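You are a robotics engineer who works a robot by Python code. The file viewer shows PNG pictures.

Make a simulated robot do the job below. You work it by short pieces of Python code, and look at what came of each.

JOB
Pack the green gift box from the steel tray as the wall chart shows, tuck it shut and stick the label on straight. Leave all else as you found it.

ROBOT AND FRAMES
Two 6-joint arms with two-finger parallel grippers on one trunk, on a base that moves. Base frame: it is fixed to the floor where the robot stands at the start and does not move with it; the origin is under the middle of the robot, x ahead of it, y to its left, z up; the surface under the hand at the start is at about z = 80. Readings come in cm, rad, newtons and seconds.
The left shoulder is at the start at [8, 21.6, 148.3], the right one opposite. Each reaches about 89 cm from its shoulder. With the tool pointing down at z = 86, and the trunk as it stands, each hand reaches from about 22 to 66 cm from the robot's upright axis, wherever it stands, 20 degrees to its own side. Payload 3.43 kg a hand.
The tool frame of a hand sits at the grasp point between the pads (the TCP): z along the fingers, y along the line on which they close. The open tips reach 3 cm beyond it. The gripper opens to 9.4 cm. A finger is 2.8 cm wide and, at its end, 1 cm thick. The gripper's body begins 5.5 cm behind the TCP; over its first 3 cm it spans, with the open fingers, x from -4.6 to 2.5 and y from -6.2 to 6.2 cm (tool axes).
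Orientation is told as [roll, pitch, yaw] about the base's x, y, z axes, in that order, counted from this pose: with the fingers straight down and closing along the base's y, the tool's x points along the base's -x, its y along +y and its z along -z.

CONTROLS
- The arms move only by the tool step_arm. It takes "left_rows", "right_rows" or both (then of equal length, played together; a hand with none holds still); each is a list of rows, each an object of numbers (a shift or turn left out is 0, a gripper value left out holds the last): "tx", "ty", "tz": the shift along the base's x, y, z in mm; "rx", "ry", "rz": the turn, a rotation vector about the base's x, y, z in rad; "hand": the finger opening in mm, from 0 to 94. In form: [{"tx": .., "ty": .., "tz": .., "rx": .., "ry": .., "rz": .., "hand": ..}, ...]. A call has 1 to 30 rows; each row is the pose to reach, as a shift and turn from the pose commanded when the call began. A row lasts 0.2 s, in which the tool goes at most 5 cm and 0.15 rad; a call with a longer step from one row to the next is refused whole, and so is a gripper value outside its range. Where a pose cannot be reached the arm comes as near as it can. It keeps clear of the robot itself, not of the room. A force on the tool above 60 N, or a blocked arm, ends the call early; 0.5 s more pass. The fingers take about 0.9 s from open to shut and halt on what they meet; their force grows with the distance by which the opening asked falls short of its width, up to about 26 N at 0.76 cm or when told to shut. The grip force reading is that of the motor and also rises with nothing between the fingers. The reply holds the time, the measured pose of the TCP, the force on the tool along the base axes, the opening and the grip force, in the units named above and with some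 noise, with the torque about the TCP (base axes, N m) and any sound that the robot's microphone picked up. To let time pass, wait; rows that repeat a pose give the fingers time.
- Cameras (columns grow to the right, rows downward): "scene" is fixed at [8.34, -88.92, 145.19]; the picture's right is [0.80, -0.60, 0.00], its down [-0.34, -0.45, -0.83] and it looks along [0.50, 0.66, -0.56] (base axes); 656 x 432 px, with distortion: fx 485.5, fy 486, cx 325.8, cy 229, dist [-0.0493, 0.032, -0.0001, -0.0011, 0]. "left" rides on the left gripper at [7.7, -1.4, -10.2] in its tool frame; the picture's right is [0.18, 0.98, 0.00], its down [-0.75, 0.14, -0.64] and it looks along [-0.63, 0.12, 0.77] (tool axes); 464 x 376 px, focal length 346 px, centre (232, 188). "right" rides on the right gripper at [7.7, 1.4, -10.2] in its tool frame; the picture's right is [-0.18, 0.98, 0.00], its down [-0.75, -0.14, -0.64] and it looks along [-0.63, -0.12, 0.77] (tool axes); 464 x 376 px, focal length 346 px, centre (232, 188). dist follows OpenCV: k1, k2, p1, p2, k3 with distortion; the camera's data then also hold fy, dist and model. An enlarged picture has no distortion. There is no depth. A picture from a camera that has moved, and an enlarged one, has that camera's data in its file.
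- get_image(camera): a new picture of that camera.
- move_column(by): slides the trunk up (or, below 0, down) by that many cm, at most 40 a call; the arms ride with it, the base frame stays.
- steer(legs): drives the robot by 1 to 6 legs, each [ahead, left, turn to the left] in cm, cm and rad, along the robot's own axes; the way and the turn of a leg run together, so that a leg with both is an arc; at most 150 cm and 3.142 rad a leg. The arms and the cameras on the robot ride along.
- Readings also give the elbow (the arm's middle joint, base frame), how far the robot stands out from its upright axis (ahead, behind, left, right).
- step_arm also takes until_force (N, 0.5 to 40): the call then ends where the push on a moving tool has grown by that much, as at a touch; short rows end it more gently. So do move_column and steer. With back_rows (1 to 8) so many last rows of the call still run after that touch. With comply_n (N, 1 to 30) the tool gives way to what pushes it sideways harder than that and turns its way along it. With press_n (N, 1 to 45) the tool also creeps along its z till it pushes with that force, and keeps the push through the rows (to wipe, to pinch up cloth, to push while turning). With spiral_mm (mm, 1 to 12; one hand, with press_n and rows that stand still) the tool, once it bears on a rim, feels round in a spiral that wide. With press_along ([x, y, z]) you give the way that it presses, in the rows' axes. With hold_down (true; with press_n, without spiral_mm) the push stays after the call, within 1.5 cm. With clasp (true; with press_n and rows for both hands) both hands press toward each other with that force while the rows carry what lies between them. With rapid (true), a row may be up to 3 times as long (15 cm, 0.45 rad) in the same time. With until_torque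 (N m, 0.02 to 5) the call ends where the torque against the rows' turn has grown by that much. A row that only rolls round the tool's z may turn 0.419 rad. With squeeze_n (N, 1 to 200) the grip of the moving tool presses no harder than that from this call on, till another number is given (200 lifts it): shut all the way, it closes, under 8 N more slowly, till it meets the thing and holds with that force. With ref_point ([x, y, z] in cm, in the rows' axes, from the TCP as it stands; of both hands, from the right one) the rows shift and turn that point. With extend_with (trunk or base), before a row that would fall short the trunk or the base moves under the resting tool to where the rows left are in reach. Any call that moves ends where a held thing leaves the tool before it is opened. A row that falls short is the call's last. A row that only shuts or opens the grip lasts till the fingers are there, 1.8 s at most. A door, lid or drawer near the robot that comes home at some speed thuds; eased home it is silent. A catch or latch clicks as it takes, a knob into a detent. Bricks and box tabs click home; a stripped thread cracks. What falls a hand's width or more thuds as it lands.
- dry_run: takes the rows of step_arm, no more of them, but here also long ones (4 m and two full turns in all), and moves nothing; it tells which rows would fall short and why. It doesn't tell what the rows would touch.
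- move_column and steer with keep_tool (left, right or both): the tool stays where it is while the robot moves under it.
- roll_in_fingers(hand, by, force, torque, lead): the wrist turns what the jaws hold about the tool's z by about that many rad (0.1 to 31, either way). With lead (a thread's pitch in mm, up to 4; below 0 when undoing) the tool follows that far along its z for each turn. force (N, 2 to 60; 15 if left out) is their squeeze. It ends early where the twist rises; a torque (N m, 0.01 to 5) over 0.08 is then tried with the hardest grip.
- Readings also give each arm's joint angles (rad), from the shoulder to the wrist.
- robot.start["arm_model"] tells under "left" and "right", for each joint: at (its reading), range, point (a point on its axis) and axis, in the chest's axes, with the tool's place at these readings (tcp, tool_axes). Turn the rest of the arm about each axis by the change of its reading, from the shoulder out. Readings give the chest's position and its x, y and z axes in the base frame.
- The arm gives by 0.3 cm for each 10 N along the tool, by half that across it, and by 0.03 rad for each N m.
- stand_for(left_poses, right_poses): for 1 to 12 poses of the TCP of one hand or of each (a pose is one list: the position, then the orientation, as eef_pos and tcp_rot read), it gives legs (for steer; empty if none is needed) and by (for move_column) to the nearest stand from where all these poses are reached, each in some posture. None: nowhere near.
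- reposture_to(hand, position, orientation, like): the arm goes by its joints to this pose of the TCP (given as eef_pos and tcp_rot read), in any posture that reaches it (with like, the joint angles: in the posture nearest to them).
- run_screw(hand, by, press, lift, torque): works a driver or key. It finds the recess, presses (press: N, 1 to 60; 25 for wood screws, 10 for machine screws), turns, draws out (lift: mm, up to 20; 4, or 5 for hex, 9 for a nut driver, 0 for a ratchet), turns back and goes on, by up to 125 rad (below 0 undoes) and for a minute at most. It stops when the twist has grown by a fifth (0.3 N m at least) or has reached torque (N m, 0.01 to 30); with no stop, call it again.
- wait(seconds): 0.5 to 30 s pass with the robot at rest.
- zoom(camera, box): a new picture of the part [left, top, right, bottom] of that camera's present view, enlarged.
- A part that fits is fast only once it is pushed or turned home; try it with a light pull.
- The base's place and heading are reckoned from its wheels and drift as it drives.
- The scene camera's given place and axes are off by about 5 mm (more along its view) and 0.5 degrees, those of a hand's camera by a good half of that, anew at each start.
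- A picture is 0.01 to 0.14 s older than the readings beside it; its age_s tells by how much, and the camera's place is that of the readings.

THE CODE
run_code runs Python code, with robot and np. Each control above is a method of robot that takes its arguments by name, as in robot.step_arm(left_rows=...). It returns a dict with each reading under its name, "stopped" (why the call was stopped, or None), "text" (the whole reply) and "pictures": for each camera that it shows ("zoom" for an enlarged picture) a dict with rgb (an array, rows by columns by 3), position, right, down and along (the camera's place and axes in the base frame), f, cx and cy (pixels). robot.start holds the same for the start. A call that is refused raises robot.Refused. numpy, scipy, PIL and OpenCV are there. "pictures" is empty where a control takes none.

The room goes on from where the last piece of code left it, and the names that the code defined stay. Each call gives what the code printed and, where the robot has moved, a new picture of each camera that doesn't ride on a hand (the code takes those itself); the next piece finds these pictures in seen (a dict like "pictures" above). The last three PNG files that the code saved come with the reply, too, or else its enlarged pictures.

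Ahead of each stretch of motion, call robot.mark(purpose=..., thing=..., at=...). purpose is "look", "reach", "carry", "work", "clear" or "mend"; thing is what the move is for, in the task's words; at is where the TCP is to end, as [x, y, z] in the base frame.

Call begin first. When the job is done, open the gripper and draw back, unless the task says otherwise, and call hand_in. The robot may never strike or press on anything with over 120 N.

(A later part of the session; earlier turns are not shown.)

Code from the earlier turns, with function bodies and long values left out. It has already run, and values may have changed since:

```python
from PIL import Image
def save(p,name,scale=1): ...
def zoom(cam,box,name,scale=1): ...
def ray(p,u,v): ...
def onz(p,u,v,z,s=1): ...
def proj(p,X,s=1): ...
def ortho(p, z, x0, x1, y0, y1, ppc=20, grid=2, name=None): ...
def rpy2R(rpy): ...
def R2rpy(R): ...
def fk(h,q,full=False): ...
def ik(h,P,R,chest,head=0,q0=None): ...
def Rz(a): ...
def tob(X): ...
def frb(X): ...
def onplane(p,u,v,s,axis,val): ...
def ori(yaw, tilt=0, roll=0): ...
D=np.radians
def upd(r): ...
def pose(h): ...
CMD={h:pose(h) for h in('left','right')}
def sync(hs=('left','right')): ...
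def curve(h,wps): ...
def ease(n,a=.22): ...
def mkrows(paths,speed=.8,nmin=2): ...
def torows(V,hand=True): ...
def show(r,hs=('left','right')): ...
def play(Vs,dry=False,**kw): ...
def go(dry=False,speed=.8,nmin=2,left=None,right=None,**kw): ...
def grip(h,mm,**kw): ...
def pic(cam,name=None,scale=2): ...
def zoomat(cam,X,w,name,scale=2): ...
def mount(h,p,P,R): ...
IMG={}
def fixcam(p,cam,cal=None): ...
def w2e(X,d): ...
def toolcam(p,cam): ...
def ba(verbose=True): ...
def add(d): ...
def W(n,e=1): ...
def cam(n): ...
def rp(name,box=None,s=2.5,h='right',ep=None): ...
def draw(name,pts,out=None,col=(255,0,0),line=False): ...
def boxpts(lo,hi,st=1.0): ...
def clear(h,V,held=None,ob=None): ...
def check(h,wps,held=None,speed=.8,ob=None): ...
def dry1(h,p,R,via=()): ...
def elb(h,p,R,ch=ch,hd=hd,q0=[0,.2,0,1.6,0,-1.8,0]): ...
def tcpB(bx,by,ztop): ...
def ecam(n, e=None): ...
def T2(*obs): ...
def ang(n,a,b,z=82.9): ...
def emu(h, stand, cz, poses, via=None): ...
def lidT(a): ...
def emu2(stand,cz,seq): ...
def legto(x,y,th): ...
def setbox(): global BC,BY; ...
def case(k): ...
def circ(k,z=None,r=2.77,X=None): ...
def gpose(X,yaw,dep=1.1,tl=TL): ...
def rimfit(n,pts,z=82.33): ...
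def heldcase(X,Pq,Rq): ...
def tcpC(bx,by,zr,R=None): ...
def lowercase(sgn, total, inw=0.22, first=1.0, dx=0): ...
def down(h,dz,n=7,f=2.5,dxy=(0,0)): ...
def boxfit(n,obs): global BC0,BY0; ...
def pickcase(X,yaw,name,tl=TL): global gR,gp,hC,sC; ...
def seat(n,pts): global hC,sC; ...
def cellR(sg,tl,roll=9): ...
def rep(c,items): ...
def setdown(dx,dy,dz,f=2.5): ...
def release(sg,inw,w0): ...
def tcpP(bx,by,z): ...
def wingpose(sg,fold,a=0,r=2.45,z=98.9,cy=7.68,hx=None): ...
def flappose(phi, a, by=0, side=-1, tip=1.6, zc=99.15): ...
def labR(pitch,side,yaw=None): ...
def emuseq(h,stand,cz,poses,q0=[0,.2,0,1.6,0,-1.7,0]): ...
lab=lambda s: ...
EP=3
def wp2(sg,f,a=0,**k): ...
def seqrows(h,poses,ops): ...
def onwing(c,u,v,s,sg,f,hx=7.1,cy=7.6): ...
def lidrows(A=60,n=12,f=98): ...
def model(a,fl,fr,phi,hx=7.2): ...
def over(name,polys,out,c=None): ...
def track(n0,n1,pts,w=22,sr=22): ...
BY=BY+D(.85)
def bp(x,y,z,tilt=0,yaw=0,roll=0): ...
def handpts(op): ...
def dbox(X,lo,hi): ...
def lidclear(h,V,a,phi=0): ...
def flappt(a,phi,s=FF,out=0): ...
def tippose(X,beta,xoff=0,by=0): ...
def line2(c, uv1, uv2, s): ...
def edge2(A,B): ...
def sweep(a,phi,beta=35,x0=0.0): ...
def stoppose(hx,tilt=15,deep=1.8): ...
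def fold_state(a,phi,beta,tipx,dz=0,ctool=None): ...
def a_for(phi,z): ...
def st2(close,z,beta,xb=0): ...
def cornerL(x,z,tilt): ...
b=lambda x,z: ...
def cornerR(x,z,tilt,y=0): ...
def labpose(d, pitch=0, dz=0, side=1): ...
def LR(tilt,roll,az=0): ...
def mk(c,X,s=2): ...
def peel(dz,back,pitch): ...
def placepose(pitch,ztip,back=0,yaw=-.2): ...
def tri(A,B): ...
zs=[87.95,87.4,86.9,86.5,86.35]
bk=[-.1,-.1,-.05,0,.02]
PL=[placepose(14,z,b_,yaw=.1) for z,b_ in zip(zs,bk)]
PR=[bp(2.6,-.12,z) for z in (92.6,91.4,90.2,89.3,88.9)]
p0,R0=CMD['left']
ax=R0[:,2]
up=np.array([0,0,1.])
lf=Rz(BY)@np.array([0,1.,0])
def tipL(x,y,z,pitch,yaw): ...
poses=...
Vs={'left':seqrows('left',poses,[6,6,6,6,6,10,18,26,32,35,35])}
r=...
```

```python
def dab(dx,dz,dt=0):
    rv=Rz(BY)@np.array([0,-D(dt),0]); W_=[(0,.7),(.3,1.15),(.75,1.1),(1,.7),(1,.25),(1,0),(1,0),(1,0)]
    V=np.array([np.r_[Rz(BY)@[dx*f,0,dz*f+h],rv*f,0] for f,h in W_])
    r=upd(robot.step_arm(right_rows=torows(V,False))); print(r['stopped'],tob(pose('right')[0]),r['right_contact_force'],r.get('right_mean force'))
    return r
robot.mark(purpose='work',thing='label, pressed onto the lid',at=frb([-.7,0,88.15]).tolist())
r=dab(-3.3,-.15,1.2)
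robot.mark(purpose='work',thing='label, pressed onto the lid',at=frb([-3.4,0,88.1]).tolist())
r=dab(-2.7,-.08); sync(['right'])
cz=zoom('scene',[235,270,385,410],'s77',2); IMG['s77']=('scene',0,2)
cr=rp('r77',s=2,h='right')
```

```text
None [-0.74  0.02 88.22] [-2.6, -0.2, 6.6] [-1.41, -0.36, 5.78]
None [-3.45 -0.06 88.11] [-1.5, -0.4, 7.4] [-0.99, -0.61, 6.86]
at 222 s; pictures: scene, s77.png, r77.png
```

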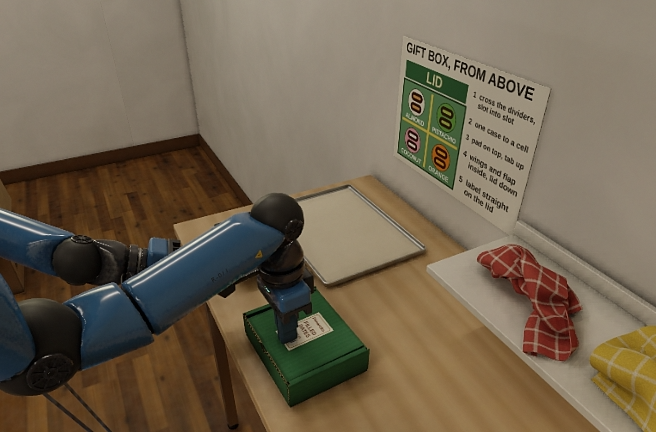

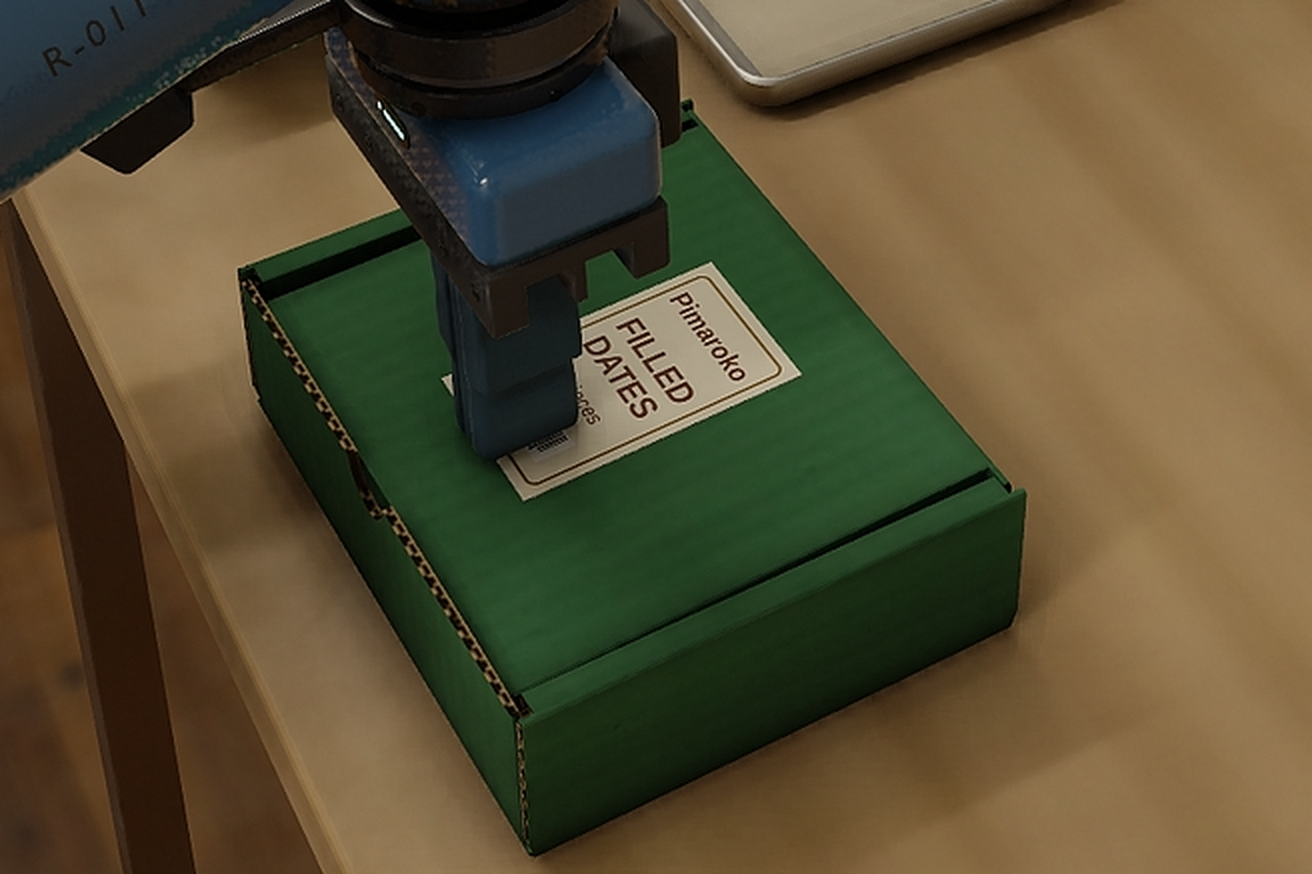

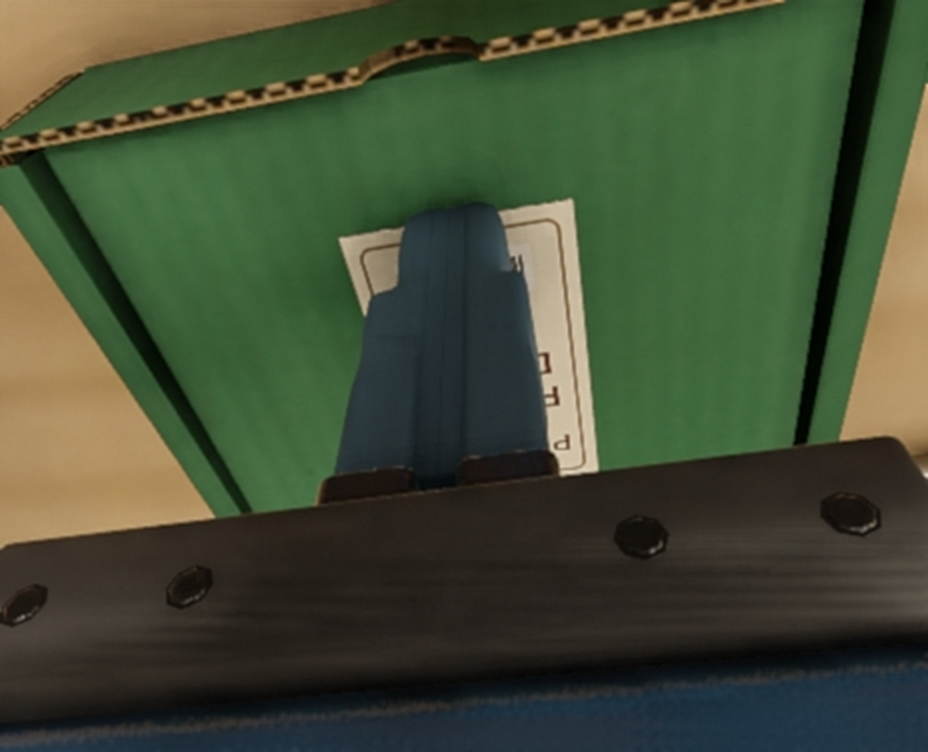

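```python
wR=[(*bp(-3.8,-.3,92.5,4),5),(*bp(-9,-5,98,16),50),(*bp(-15,-9,102,28),80)]
wL=[(*tipL(-9.5,15,97,30,-20),80)]
VR=mkrows({'right':wR},.65)['right']; VL=mkrows({'left':wL},.5,nmin=len(VR))['left']
n=max(len(VR),len(VL)); pad=lambda V: np.vstack([V,np.repeat(V[-1:],n-len(V),0)])
Vs={'left':pad(VL),'right':pad(VR)}; r=play(Vs,dry=True)
if 'every row' in r['text']:
    robot.mark(purpose='clear',thing='green gift box',at=wR[-1][0].tolist())
    r=play(Vs)
    cz=zoom('scene',[235,270,385,410],'s78',2); IMG['s78']=('scene',0,2)
    cr=rp('r78',s=2,h='right')
```

```text
8 rows: every row is in reach
t 225.0 stopped: None
  left pos [ 31.36 -22.76  98.54] rpy [-60.   -0.2  63.3] err [ 0.08 -0.04  0.04] F [-0.6, -0.1, -0.6] T [-0.02, -0.03, 0.01] open 7.99 grip 0.2
  right pos [ 25.28 -47.12 101.87] rpy [ -0.2 -27.8  -7.3] err [ 0.01 -0.06 -0.13] F [-0.5, 0.5, 0.4] T [0.0, 0.03, 0.02] open 7.99 grip 0.1
  chest [-9.89, -21.57, 140.41] {"left joints allow a turn about the tool's z of": [1.92, -4.014], "right joints allow a turn about the tool's z of": [2.793, -2.967], 'stops so far': 1}
at 225 s; pictures: scene, s78.png, r78.png
```

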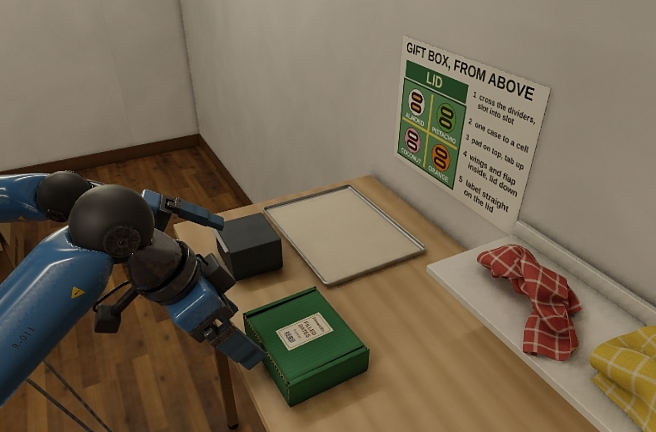

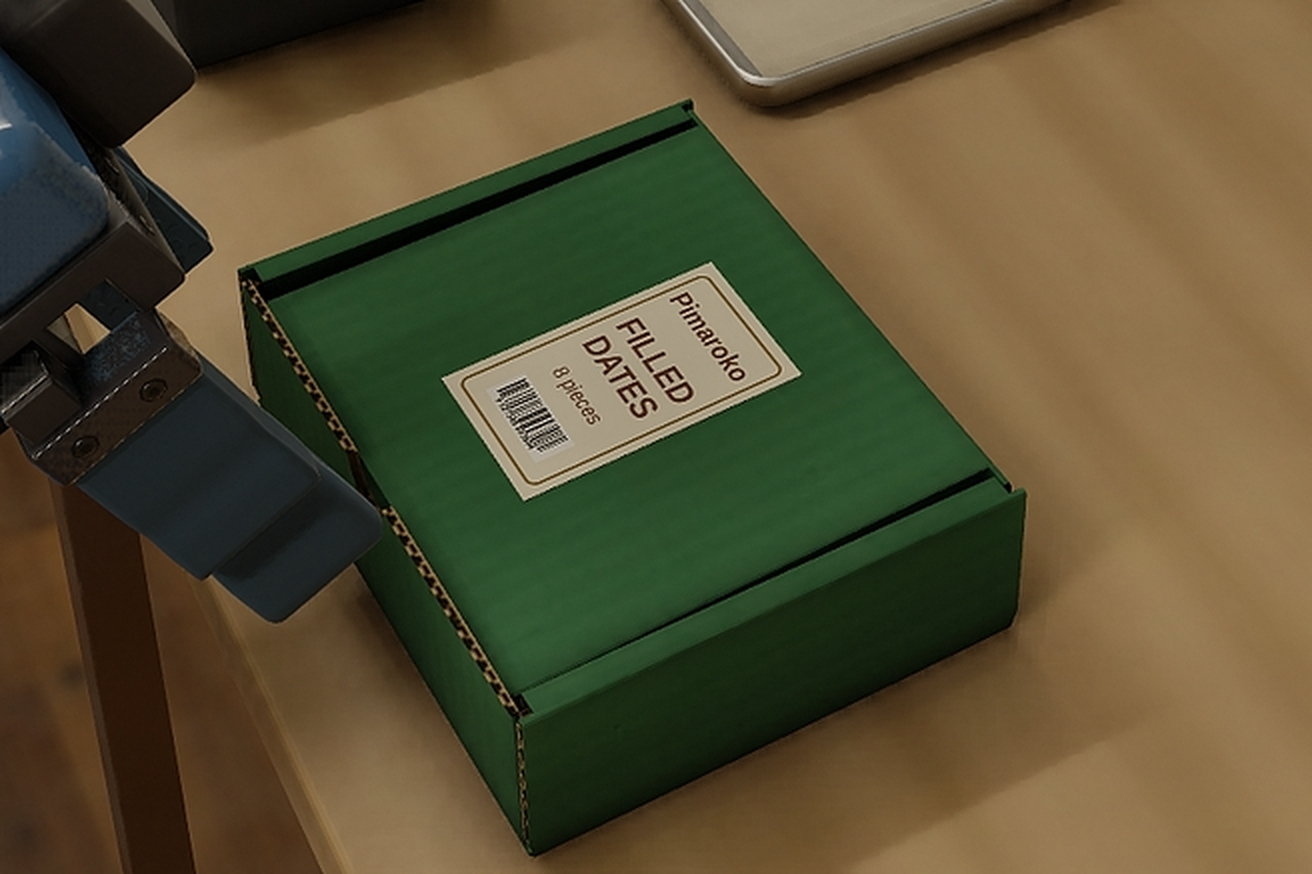

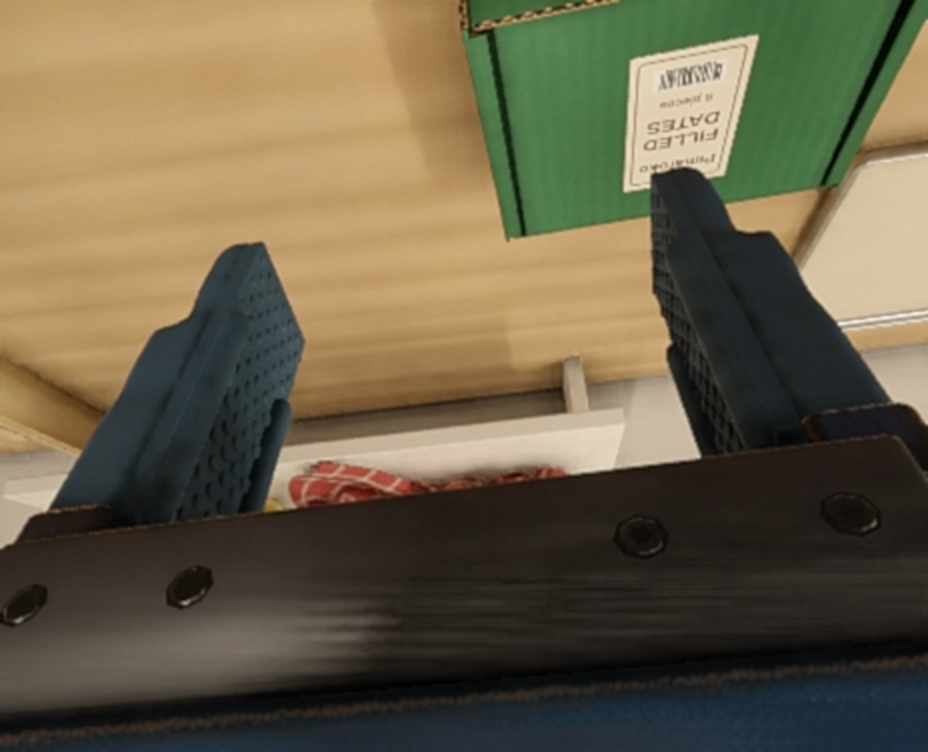

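```python
robot.wait(seconds=5)
cz=zoom('scene',[235,270,385,410],'s79',2); IMG['s79']=('scene',0,2); cs=ecam('s79',EP)
print([np.round(np.array(t[:2])-p,1) for p,t in zip([(526,497),(444,379),(800,374),(265,295),(520,700)],track('s78','s79',[(526,497),(444,379),(800,374),(265,295),(520,700)],w=14,sr=8))])
Lb={k:tob(onz(cs,*uv,z,2)) for k,uv,z in (('NL',(442,378),84.87),('NR',(525,500),84.87),('FR',(802,374),85.05),('FL',(712,262),85.05))}
Bx={k:tob(onz(cs,*uv,85.2,2)) for k,uv in (('NL',(238,269)),('NR',(521,722)),('FR',(1025,490)),('FL',(691,99)))}
for nm,Q in(('label',Lb),('box',Bx)):
    an=lambda a,b: np.degrees(np.arctan2(*(Q[b]-Q[a])[[1,0]]))
    print(nm,'centre',np.mean(list(Q.values()),0)[:2],'angles',np.round([an('NL','FL'),an('NR','FR'),an('NR','NL')-90,an('FR','FL')-90],1))
now=robot.get_image(camera='scene')['pictures']['scene']['rgb']; st0=robot.start['pictures']['scene']['rgb']
Image.fromarray(np.vstack([st0,now])).resize((984,1296)).save('cmp.png')
```

```text
[array([0., 0.]), array([ 0., -0.]), array([-0., -0.]), array([0., 0.]), array([0., 0.])]
label centre [-0.07  0.1 ] angles [-0.2 -0.1 -0.4 -0.8]
box centre [-0.31  0.03] angles [-0.7 -0.8 -0.6 -0.7]
at 230 s; pictures: scene, s79.png, cmp.png
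```

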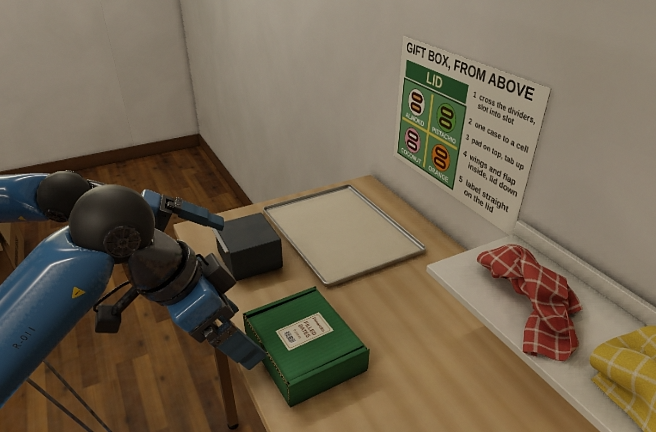

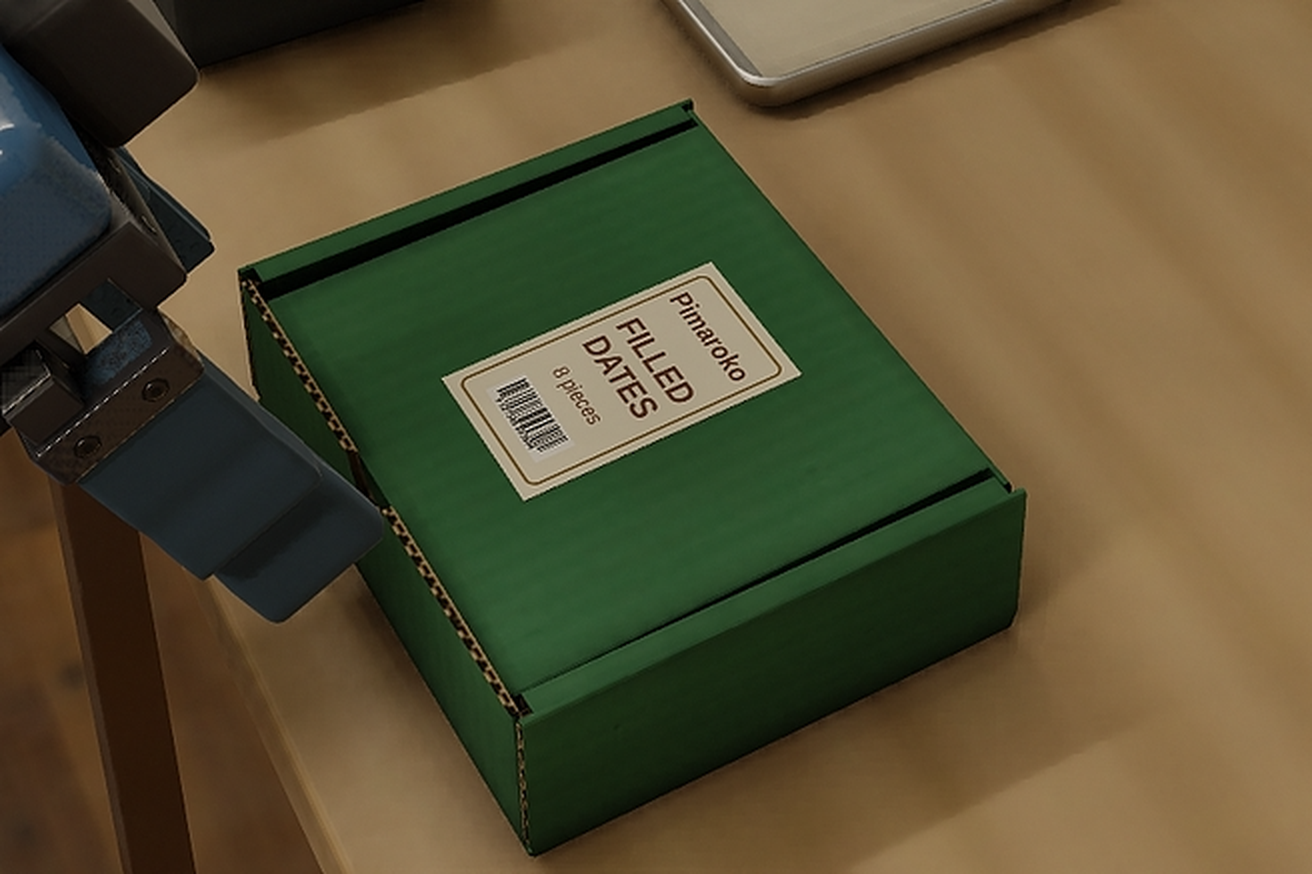

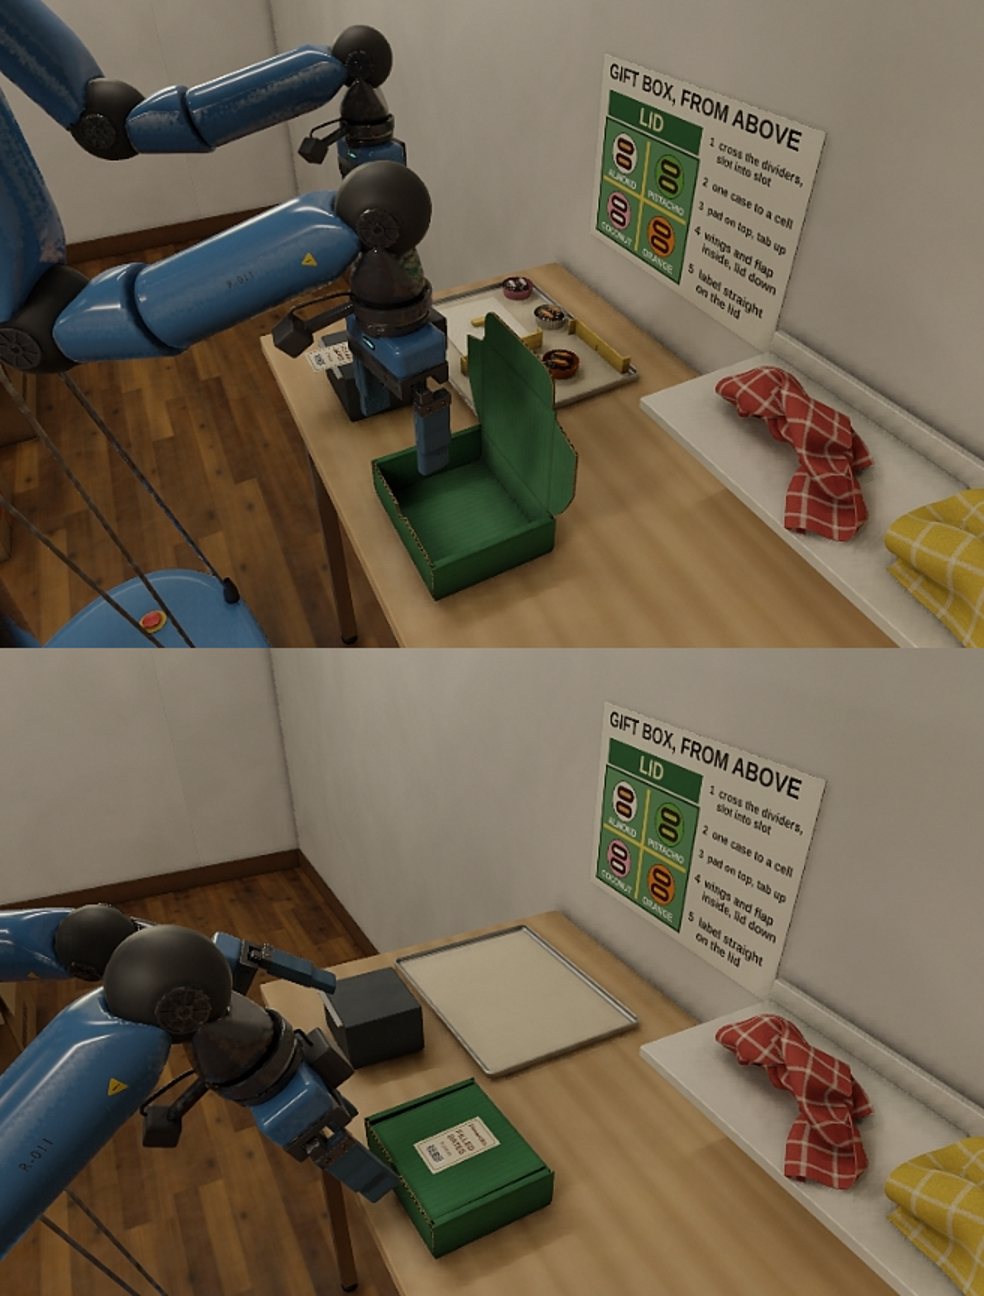

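Request:
hand_in()

```text
Handed in.
```

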